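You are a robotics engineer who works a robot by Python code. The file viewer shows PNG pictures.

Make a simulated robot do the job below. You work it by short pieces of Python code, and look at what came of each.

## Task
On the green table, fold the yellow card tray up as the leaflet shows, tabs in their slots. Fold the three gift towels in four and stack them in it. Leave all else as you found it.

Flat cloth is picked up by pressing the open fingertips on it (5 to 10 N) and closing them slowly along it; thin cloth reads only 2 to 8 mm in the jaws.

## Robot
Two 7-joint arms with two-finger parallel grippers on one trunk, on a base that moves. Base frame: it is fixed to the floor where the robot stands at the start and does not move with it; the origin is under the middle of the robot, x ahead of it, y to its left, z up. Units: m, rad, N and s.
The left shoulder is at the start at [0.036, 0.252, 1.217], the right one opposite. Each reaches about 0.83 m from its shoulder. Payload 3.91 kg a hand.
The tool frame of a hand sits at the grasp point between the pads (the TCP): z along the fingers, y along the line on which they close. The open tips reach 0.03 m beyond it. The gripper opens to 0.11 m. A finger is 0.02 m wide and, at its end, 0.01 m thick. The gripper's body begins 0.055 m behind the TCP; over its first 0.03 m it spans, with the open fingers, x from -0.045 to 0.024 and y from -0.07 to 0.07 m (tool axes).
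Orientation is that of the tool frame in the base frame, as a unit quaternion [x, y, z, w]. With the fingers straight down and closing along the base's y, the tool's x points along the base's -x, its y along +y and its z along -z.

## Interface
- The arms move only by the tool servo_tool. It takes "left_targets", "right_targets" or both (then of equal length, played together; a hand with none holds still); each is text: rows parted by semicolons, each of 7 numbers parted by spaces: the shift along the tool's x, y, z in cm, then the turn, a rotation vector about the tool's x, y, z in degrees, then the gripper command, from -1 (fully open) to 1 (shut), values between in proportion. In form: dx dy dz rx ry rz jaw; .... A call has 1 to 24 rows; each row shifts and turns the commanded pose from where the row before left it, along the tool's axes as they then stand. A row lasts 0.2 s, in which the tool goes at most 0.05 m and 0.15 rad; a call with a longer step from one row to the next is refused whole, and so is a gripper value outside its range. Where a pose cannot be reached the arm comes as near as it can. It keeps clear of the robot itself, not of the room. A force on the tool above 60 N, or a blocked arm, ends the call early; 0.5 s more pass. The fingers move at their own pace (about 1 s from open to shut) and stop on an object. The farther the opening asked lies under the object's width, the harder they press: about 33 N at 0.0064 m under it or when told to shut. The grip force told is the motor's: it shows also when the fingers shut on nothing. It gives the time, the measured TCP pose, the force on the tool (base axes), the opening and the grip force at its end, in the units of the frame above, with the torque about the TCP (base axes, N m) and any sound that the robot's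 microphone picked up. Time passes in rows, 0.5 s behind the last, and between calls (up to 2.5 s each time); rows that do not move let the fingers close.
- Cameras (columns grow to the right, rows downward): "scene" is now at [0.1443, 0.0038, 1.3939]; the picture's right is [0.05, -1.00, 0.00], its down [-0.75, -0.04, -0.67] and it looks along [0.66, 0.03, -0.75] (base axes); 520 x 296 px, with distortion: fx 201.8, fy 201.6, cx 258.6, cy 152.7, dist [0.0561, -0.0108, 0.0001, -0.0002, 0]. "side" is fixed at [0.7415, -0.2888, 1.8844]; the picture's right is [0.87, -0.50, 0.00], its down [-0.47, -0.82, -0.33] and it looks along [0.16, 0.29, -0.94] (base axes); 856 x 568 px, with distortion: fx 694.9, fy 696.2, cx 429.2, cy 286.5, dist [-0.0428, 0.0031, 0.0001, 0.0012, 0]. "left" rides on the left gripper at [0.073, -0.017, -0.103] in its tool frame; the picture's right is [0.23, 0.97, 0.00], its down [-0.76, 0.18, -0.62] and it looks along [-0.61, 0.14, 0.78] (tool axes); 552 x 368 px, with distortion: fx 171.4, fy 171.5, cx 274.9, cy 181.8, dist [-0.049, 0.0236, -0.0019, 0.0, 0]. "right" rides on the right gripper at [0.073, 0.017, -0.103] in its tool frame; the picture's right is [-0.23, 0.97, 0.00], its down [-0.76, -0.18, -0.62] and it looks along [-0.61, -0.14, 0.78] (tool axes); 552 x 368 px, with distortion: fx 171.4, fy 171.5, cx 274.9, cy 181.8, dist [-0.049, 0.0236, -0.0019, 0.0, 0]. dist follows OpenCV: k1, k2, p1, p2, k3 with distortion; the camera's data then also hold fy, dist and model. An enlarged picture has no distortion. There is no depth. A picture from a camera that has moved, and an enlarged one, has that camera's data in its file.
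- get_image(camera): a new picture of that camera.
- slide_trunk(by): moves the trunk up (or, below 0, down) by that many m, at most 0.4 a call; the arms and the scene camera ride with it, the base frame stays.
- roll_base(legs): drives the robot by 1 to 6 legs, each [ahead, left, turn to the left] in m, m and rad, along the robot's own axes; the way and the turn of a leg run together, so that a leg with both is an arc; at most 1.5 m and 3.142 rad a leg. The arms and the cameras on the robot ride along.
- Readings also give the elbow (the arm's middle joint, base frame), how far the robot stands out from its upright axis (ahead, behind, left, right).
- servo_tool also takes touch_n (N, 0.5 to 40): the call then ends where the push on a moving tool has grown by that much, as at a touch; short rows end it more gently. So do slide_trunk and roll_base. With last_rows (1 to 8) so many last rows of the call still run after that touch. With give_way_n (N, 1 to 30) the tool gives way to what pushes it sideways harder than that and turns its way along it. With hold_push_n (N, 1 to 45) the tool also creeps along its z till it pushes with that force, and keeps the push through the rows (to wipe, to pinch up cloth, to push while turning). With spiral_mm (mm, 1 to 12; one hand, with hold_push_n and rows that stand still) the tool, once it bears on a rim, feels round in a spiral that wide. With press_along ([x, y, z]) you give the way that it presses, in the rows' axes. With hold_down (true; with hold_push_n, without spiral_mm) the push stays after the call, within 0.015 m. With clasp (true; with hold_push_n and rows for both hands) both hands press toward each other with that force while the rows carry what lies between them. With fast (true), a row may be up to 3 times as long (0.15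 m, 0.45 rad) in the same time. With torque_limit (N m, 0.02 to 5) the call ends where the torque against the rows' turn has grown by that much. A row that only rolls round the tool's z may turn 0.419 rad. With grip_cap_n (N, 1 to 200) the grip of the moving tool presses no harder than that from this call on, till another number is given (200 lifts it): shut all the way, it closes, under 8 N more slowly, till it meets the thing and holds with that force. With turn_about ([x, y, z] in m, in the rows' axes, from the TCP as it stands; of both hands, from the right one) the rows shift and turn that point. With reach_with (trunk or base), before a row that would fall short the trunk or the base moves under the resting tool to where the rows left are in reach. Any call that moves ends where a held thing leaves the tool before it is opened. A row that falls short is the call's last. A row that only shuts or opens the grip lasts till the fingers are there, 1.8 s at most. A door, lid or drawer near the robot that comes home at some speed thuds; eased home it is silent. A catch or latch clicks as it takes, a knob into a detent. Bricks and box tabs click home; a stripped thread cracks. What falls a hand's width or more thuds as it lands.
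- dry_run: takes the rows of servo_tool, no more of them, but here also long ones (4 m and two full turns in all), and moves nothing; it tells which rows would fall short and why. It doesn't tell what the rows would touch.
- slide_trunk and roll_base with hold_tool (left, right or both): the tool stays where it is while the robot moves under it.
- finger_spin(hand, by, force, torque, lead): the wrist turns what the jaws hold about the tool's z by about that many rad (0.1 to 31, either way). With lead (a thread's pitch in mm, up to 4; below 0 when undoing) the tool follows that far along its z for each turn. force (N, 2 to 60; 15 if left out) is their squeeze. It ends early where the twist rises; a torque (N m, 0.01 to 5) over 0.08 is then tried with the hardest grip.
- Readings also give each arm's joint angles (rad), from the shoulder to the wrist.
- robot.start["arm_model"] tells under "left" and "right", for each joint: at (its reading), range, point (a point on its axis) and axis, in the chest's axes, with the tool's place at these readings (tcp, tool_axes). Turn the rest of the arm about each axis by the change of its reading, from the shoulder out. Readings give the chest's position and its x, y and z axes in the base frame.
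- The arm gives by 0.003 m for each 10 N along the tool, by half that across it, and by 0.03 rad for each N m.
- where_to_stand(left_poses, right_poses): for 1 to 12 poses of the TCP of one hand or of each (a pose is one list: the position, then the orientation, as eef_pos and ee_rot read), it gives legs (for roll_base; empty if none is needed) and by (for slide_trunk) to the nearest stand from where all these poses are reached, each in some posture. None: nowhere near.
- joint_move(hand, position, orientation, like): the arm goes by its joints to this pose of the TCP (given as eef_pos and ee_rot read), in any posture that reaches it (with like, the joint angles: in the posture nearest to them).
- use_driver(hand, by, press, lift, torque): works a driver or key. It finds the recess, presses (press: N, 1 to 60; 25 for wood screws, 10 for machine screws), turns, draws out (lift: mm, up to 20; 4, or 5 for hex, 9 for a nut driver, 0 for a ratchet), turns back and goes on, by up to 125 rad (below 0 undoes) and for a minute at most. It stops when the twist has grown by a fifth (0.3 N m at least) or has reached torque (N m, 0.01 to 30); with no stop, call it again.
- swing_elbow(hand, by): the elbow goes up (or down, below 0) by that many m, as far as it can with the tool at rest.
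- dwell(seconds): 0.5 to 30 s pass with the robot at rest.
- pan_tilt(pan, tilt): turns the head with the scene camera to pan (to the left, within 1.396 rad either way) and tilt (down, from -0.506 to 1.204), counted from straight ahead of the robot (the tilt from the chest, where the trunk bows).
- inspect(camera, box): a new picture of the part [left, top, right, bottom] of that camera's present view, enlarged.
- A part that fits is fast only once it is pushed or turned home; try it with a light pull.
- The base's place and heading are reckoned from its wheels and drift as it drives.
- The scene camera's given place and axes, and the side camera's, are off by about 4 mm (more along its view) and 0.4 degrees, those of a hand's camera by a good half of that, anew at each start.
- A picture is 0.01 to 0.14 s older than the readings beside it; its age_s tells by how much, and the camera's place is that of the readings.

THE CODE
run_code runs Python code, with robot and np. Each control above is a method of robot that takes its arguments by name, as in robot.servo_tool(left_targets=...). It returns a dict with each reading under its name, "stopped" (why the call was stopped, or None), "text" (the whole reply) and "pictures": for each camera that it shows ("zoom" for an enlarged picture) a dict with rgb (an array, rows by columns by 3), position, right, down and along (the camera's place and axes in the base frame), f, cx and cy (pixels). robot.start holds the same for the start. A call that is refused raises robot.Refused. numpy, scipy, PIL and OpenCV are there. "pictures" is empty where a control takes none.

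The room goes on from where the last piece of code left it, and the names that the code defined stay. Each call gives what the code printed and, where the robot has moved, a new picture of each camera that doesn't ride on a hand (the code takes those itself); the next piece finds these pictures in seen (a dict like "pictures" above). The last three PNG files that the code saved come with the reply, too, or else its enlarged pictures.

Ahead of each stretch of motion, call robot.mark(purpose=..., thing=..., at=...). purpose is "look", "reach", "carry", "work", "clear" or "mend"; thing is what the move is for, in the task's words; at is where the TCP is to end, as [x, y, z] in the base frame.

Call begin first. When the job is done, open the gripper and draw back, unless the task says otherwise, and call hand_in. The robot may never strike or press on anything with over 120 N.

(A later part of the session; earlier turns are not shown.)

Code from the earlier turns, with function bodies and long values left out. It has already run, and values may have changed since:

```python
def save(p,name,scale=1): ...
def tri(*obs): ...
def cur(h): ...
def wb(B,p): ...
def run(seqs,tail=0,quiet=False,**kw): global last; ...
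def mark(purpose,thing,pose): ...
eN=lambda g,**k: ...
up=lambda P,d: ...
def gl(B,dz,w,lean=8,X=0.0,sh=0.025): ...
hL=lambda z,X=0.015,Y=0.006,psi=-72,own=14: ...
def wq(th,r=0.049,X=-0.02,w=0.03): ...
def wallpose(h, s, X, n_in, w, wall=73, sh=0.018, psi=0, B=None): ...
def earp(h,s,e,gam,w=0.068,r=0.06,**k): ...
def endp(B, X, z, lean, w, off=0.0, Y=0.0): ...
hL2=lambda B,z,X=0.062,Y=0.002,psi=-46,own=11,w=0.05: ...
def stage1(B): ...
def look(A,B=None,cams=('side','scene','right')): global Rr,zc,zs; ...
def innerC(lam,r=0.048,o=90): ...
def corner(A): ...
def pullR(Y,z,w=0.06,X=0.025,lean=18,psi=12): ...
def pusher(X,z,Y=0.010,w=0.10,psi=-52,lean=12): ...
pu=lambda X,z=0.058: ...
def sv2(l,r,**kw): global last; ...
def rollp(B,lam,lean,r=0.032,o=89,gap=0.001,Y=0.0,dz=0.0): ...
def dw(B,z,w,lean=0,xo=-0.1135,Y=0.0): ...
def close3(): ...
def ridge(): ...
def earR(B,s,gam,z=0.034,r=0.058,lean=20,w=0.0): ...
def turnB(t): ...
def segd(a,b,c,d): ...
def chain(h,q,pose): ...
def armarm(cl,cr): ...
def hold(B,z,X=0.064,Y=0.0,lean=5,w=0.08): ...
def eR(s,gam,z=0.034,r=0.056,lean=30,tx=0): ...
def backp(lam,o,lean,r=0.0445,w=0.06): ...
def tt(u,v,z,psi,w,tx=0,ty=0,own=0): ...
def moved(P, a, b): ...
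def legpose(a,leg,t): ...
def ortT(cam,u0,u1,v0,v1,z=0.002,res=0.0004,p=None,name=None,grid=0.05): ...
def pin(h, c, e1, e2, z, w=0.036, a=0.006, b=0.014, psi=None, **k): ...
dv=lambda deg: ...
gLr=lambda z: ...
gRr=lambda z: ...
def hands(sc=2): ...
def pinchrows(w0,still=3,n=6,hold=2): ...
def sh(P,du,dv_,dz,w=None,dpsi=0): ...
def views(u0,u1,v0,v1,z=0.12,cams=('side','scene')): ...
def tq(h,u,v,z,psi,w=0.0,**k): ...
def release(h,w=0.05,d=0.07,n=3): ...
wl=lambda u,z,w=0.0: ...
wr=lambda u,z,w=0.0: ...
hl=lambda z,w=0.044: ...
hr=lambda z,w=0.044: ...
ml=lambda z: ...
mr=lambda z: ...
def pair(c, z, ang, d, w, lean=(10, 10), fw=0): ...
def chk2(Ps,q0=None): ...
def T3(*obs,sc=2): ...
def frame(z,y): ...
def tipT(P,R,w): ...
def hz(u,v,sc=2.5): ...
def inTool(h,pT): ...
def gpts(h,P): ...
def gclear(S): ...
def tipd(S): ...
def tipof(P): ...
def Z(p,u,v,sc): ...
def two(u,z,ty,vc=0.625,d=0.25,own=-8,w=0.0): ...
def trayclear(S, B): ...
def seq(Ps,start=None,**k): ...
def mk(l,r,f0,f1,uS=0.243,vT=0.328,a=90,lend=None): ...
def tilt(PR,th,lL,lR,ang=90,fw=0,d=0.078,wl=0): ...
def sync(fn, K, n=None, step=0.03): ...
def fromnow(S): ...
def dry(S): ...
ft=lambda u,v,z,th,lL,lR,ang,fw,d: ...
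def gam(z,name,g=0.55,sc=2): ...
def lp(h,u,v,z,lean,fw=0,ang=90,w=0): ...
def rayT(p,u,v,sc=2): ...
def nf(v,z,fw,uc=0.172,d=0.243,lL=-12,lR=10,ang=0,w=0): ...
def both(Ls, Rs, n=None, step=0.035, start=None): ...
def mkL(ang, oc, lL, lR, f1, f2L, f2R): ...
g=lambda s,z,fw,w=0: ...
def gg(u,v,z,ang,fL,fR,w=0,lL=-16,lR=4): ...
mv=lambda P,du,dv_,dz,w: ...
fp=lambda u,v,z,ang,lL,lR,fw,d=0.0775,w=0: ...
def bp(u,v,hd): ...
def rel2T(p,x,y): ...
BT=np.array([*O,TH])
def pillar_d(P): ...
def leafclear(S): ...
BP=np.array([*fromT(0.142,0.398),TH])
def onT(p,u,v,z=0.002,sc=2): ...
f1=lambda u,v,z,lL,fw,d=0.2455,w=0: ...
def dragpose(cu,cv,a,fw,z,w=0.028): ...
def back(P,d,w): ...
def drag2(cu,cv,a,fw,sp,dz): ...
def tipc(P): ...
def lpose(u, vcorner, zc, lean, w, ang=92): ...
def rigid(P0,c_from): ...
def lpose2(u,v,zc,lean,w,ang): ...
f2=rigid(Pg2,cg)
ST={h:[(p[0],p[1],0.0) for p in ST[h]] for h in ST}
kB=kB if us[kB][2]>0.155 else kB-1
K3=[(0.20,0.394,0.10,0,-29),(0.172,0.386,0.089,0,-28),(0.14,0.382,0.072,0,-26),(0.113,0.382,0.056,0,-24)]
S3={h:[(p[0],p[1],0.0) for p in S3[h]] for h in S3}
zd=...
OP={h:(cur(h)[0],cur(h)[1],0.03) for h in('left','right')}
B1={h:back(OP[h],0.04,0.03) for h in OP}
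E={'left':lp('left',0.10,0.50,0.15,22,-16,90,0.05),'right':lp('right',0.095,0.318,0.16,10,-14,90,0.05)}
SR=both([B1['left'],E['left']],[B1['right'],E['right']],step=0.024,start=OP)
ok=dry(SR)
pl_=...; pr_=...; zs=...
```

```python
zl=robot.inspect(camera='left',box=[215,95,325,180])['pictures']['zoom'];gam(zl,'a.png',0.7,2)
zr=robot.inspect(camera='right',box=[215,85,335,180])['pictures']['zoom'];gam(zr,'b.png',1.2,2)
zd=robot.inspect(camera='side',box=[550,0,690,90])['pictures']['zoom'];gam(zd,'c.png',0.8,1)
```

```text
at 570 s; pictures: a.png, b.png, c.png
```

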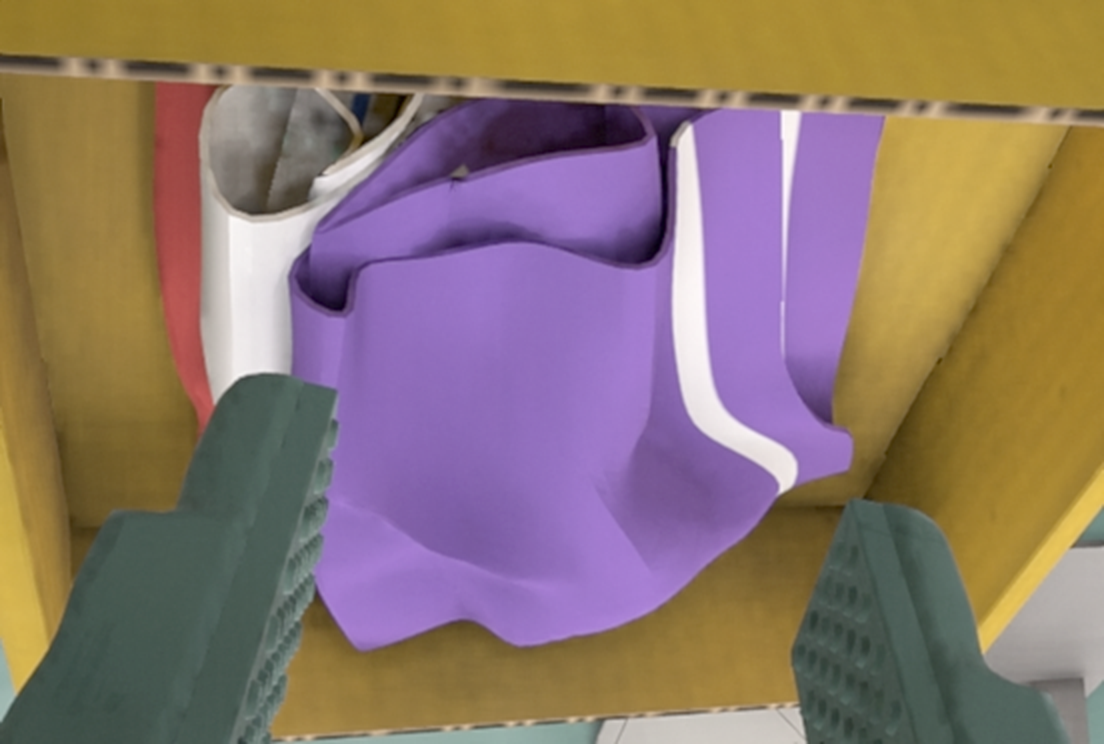

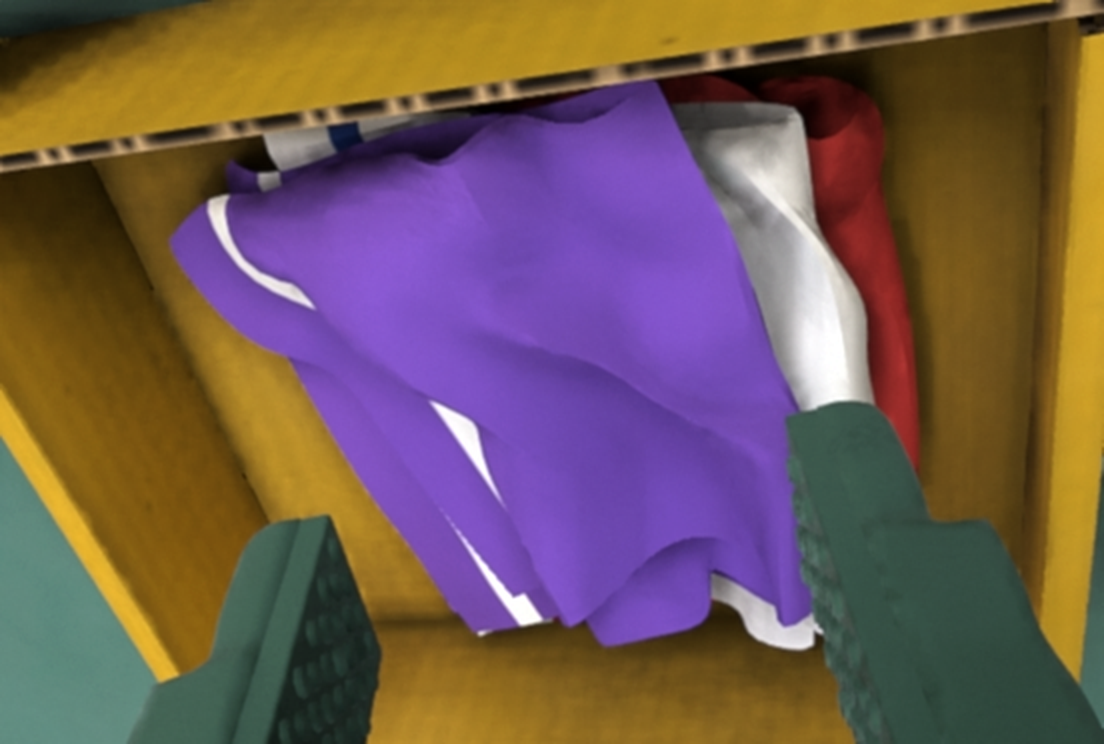

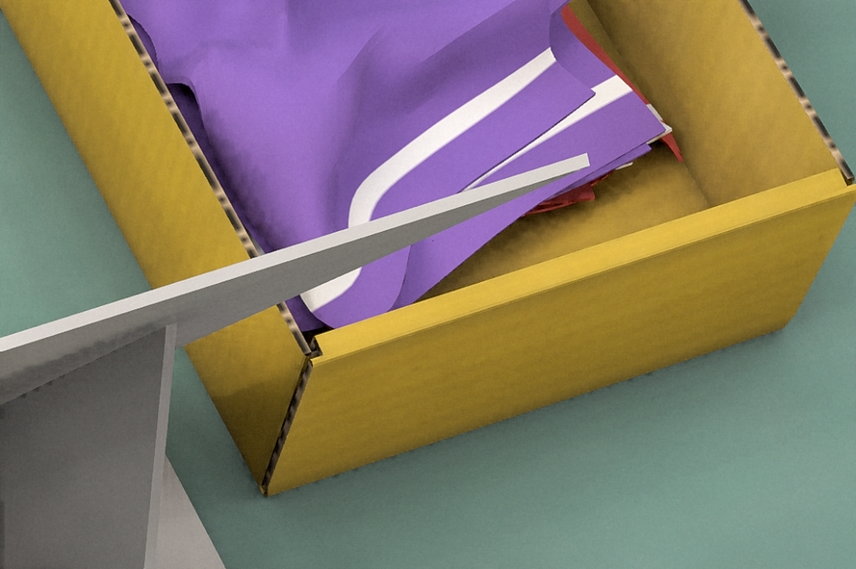

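```python
pts={'spine open':((zs,420,376),(zl,330,314),(zr,782,624)),'spine fold':((zs,679,346),(zl,360,649),(zr,656,82)),'arch top':((zs,388,252),(zl,640,265),(zr,570,625)),
'inner arch':((zs,349,265),(zl,650,140),(zr,605,645)),'arch mid':((zs,414,325),(zl,520,243),(zr,700,540)),'far fold':((zs,527,150),(zl,850,455),(zr,172,240)),'white spine':((zs,390,405),(zl,250,217),(zr,808,647))}
for k,v in pts.items(): print(k,T3(*v))
def T2(*obs):
    x,e=tri(*[(p,(u+.5)/sc-.5,(v+.5)/sc-.5) for p,u,v,sc in obs]);return wb(BT,x).round(4),e
print('top corner',T2((zr,517,597,2),(zd,595,95,1)));print('2nd corner',T2((zr,480,632,2),(zd,668,130,1)))
print('stripe top',T2((zl,683,125,2),(zd,552,52,1)))
```

```text
spine open (array([0.0864, 0.4357, 0.0533]), [0.0051, 0.0035, 0.0037])
spine fold (array([0.1016, 0.3167, 0.0477]), [0.0029, 0.0014, 0.0019])
arch top (array([0.1424, 0.4407, 0.0486]), [0.0036, 0.0029, 0.0015])
inner arch (array([0.1403, 0.4581, 0.0384]), [0.0031, 0.0016, 0.0021])
arch mid (array([0.1169, 0.4302, 0.0319]), [0.0014, 0.0062, 0.0061])
far fold (array([0.2246, 0.3489, 0.0168]), [0.0028, 0.0013, 0.0028])
white spine (array([0.0773, 0.449 , 0.0465]), [0.0063, 0.0049, 0.0085])
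top corner (array([0.1703, 0.4667, 0.0121]), [0.0027, 0.0027])
2nd corner (array([0.1876, 0.4852, 0.0073]), [0.0029, 0.0029])
stripe top (array([0.1539, 0.453 , 0.0257]), [0.005, 0.005])
at 570 s; pictures: none, as the robot has not moved
```

```python
zr2=robot.inspect(camera='right',box=[295,55,375,195])['pictures']['zoom'];gam(zr2,'a.png',0.75,2)
zl2=robot.inspect(camera='left',box=[180,60,240,190])['pictures']['zoom'];gam(zl2,'b.png',0.6,2)
zs2=robot.inspect(camera='scene',box=[300,163,362,200])['pictures']['zoom'];gam(zs2,'c.png',0.7,2)
print('near foot R',onT(zr,1035,300,0.003),onT(zr,1025,560,0.003),'far foot R',onT(zr,150,285,0.003),onT(zr,245,480,0.003))
print('near foot L',onT(zl,42,350,0.003),onT(zl,70,525,0.003),'far foot L',onT(zl,1020,200,0.003),onT(zl,900,440,0.003))
print('white far fold',onT(zr,265,135,0.02))
```

```text
near foot R [0.0371 0.3896 0.003 ] [0.0362 0.4633 0.003 ] far foot R [0.2421 0.3648 0.003 ] [0.2424 0.4249 0.003 ]
near foot L [0.0354 0.3675 0.003 ] [0.0355 0.3069 0.003 ] far foot L [0.2429 0.4164 0.003 ] [0.2482 0.3358 0.003 ]
white far fold [0.1877 0.3263 0.02  ]
at 570 s; pictures: a.png, b.png, c.png
```

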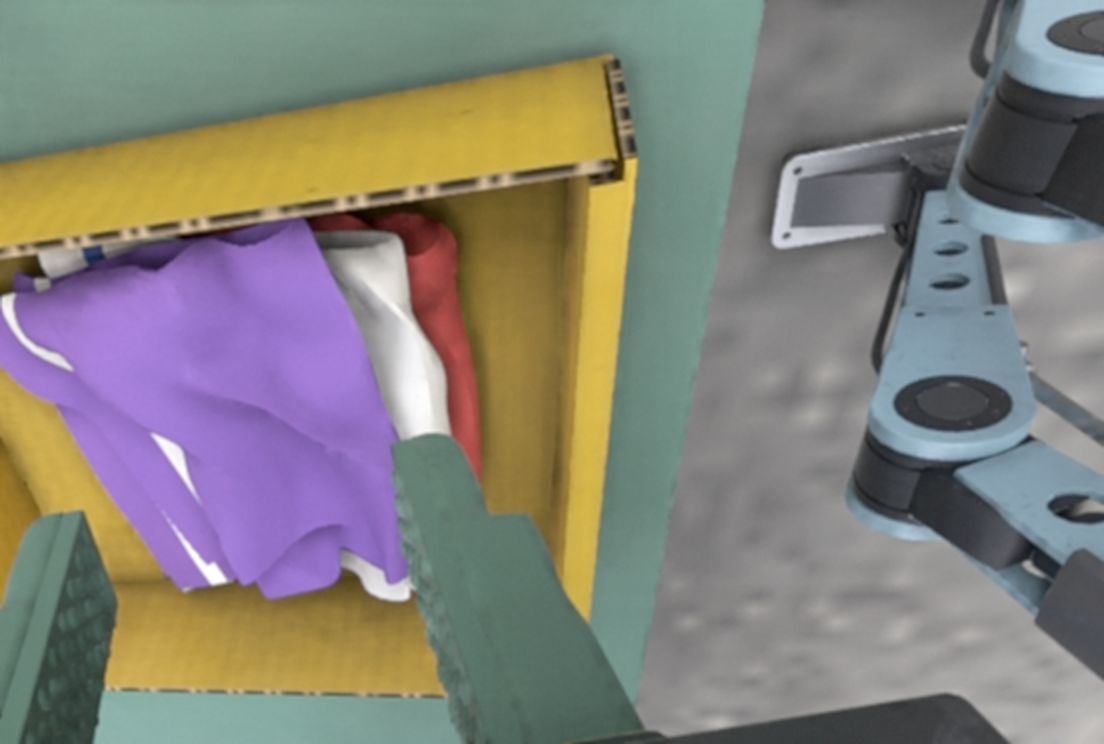

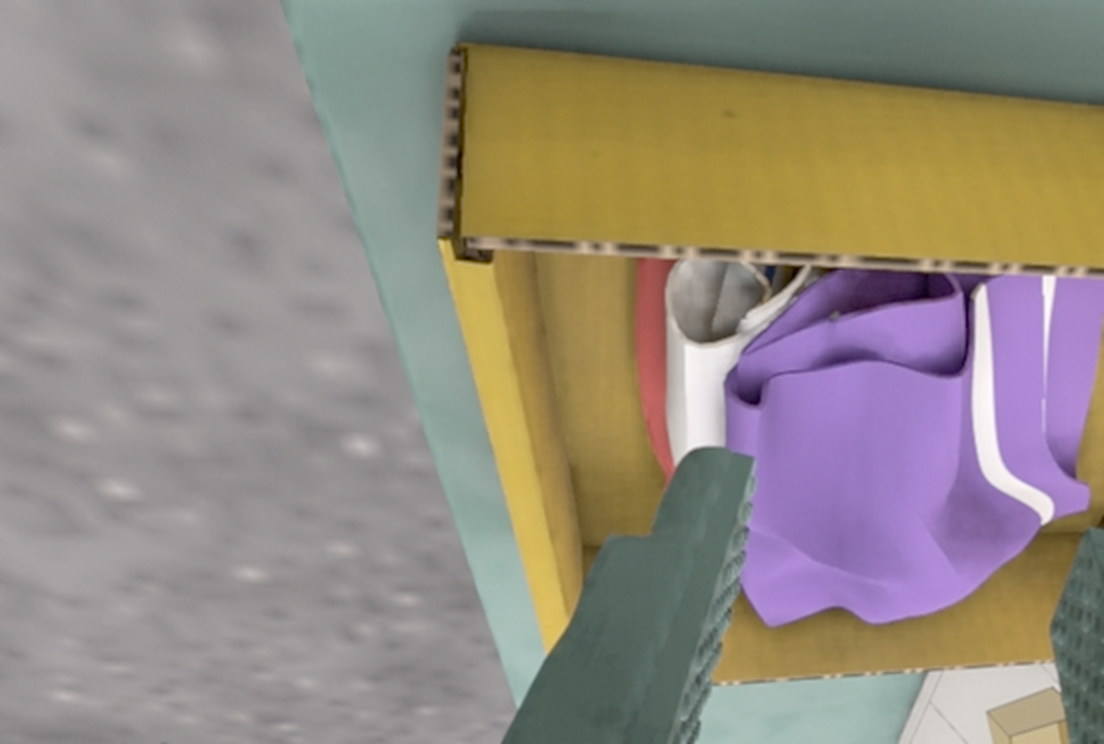

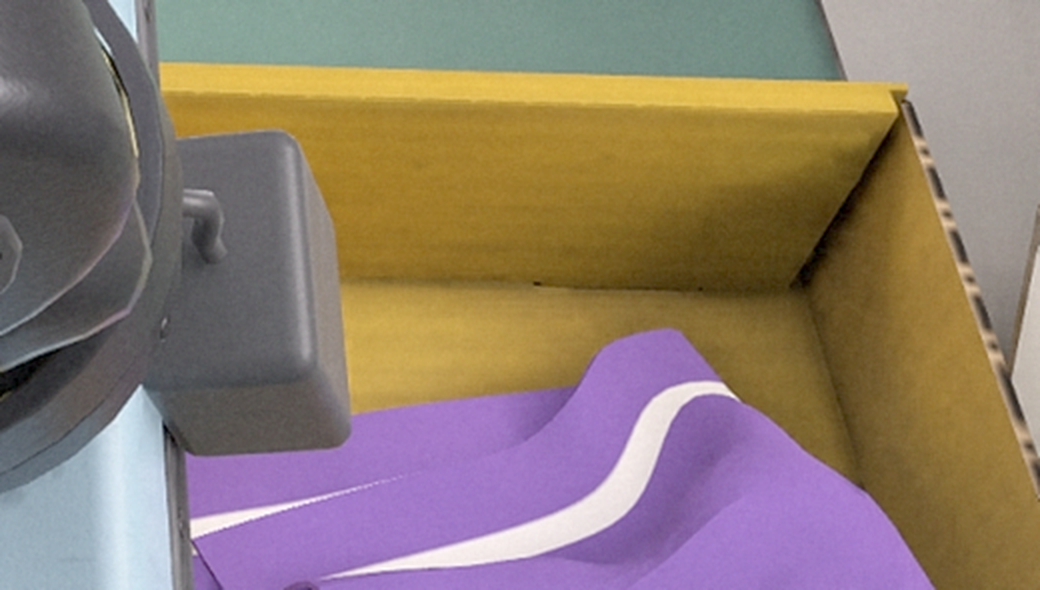

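```python
E={'left':lp('left',0.075,0.70,0.21,12,-6,85,0.1),'right':lp('right',0.065,0.17,0.21,8,-5,90,0.1)}
SE=both([E['left']],[E['right']],step=0.035)
ok=dry(SE);gclear(SE);trayclear(SE,BP);leafclear(SE)
q=chk2([{h:SE[h][i] for h in SE} for i in (0,len(SE['left'])//2,-1)])
if ok:
    mark('clear','yellow card tray',E['left'])
    run(SE)
    zs=robot.inspect(camera='scene',box=[290,160,390,255])['pictures']['zoom'];gam(zs,'a.png',0.8,2)
    zd=robot.inspect(camera='side',box=[540,0,700,90])['pictures']['zoom'];gam(zd,'b.png',0.8,1)
    c=ortT('scene',0,0.3,0.28,0.52,z=0.03,res=0.0004,name='c.png')
```

```text
every row is in reach
hand-hand min 0.144 at 0; lowest body 0.197
tray clearance 0.071 ('left', 0, array([-0.077,  0.112,  0.136]))
leaflet clearance 0.145
err 0.0000 0.0000 ext 0.419 0.322 armarm 0.239 pillar 0.197 [ 1.1   0.06 -1.05  1.91 -2.47  1.7   2.88] [ 1.62  1.29 -1.46  2.28  1.33 -1.23 -0.59]
err 0.0000 0.0002 ext 0.370 0.344 armarm 0.402 pillar 0.213 [ 1.12  0.24 -0.9   2.11 -2.24  1.91  2.85] [ 1.67  1.46 -1.43  2.2   1.53 -1.32 -0.85]
err 0.0002 0.0000 ext 0.340 0.379 armarm 0.504 pillar 0.231 [ 1.2   0.48 -0.8   2.22 -1.91  1.99  2.85] [ 1.72  1.56 -1.39  2.07  1.67 -1.46 -1.08]
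left pos [1.8145, 0.368, 1.0399] tipB [-67.3 301.4 210.7] F [0.2, -0.4, -0.1] Fb [0.4 0.3] T [0.05, 0.04, 0.0] open 0.0995 0.1 q [ 1.32  0.57 -0.94  2.22 -1.84  1.85  2.9 ] pillar 0.753
right pos [1.283, 0.4645, 1.0397] tipB [ -76.9 -228.2  210.1] F [0.1, 0.2, 0.3] Fb [-0.2  0.1] T [-0.02, 0.03, 0.02] open 0.1 0.0 q [ 1.69  1.57 -1.36  2.07  1.66 -1.45 -1.07] pillar 0.473
  >> left joints allow a turn about the tool's z of: [5.934, -0.175]
  >> right joints allow a turn about the tool's z of: [4.014, -1.92]
at 572 s; pictures: scene, side, a.png, b.png, c.png
```

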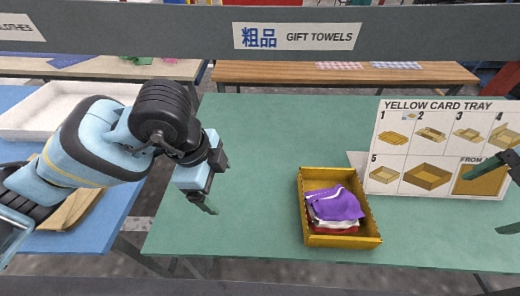

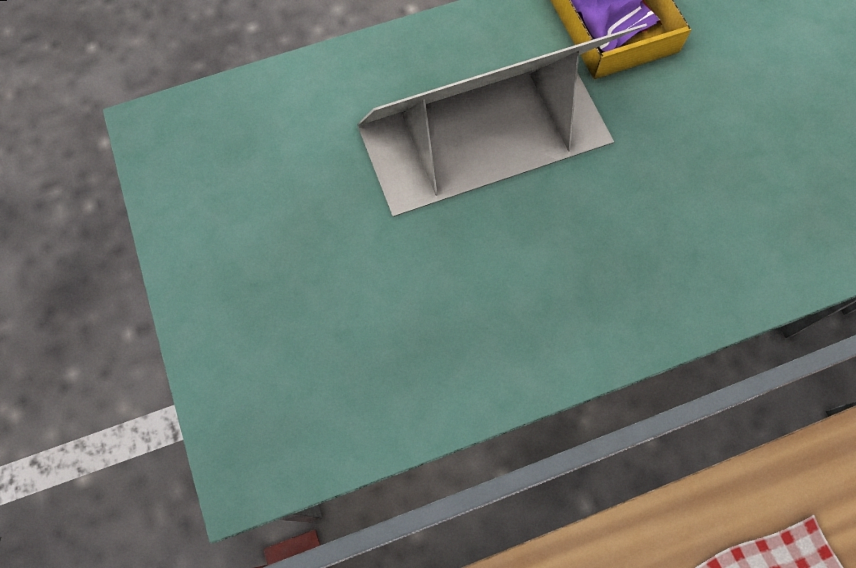

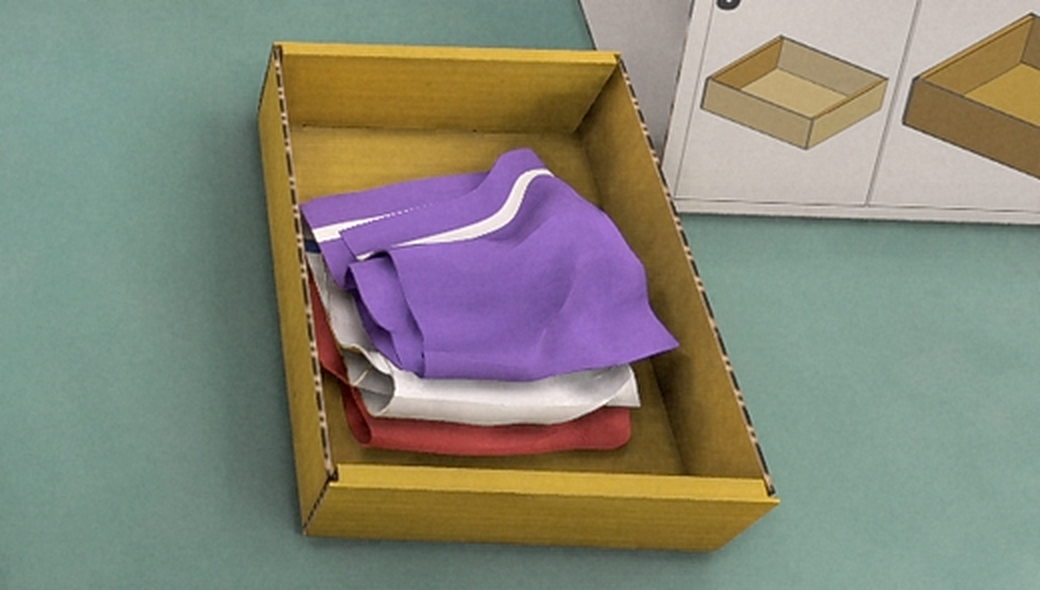

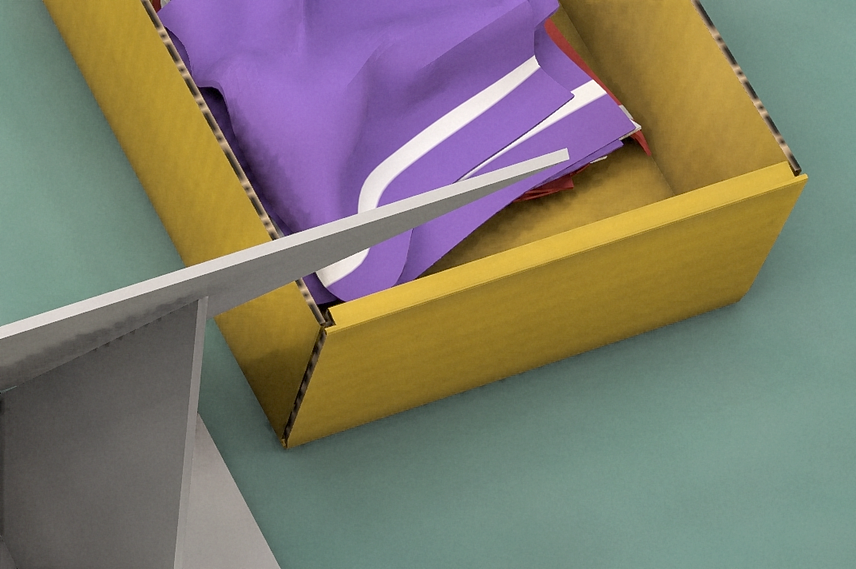

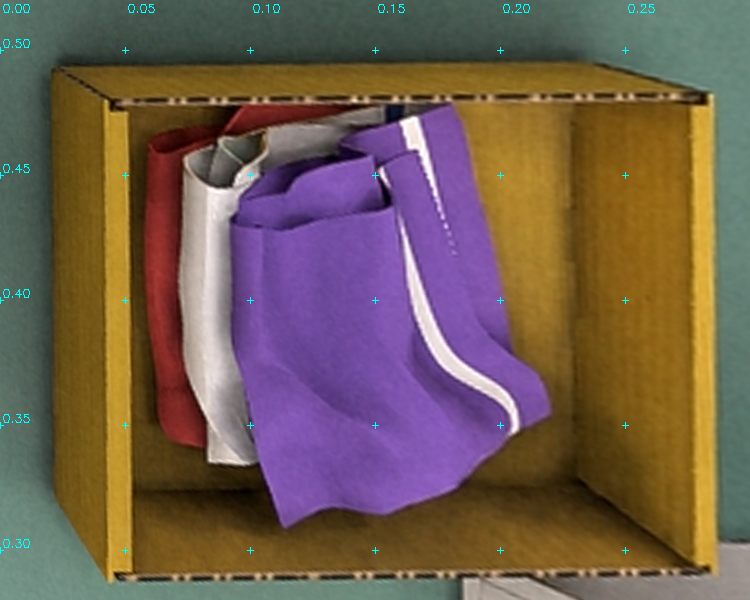

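Request:
hand_in()

```text
Handed in.
```

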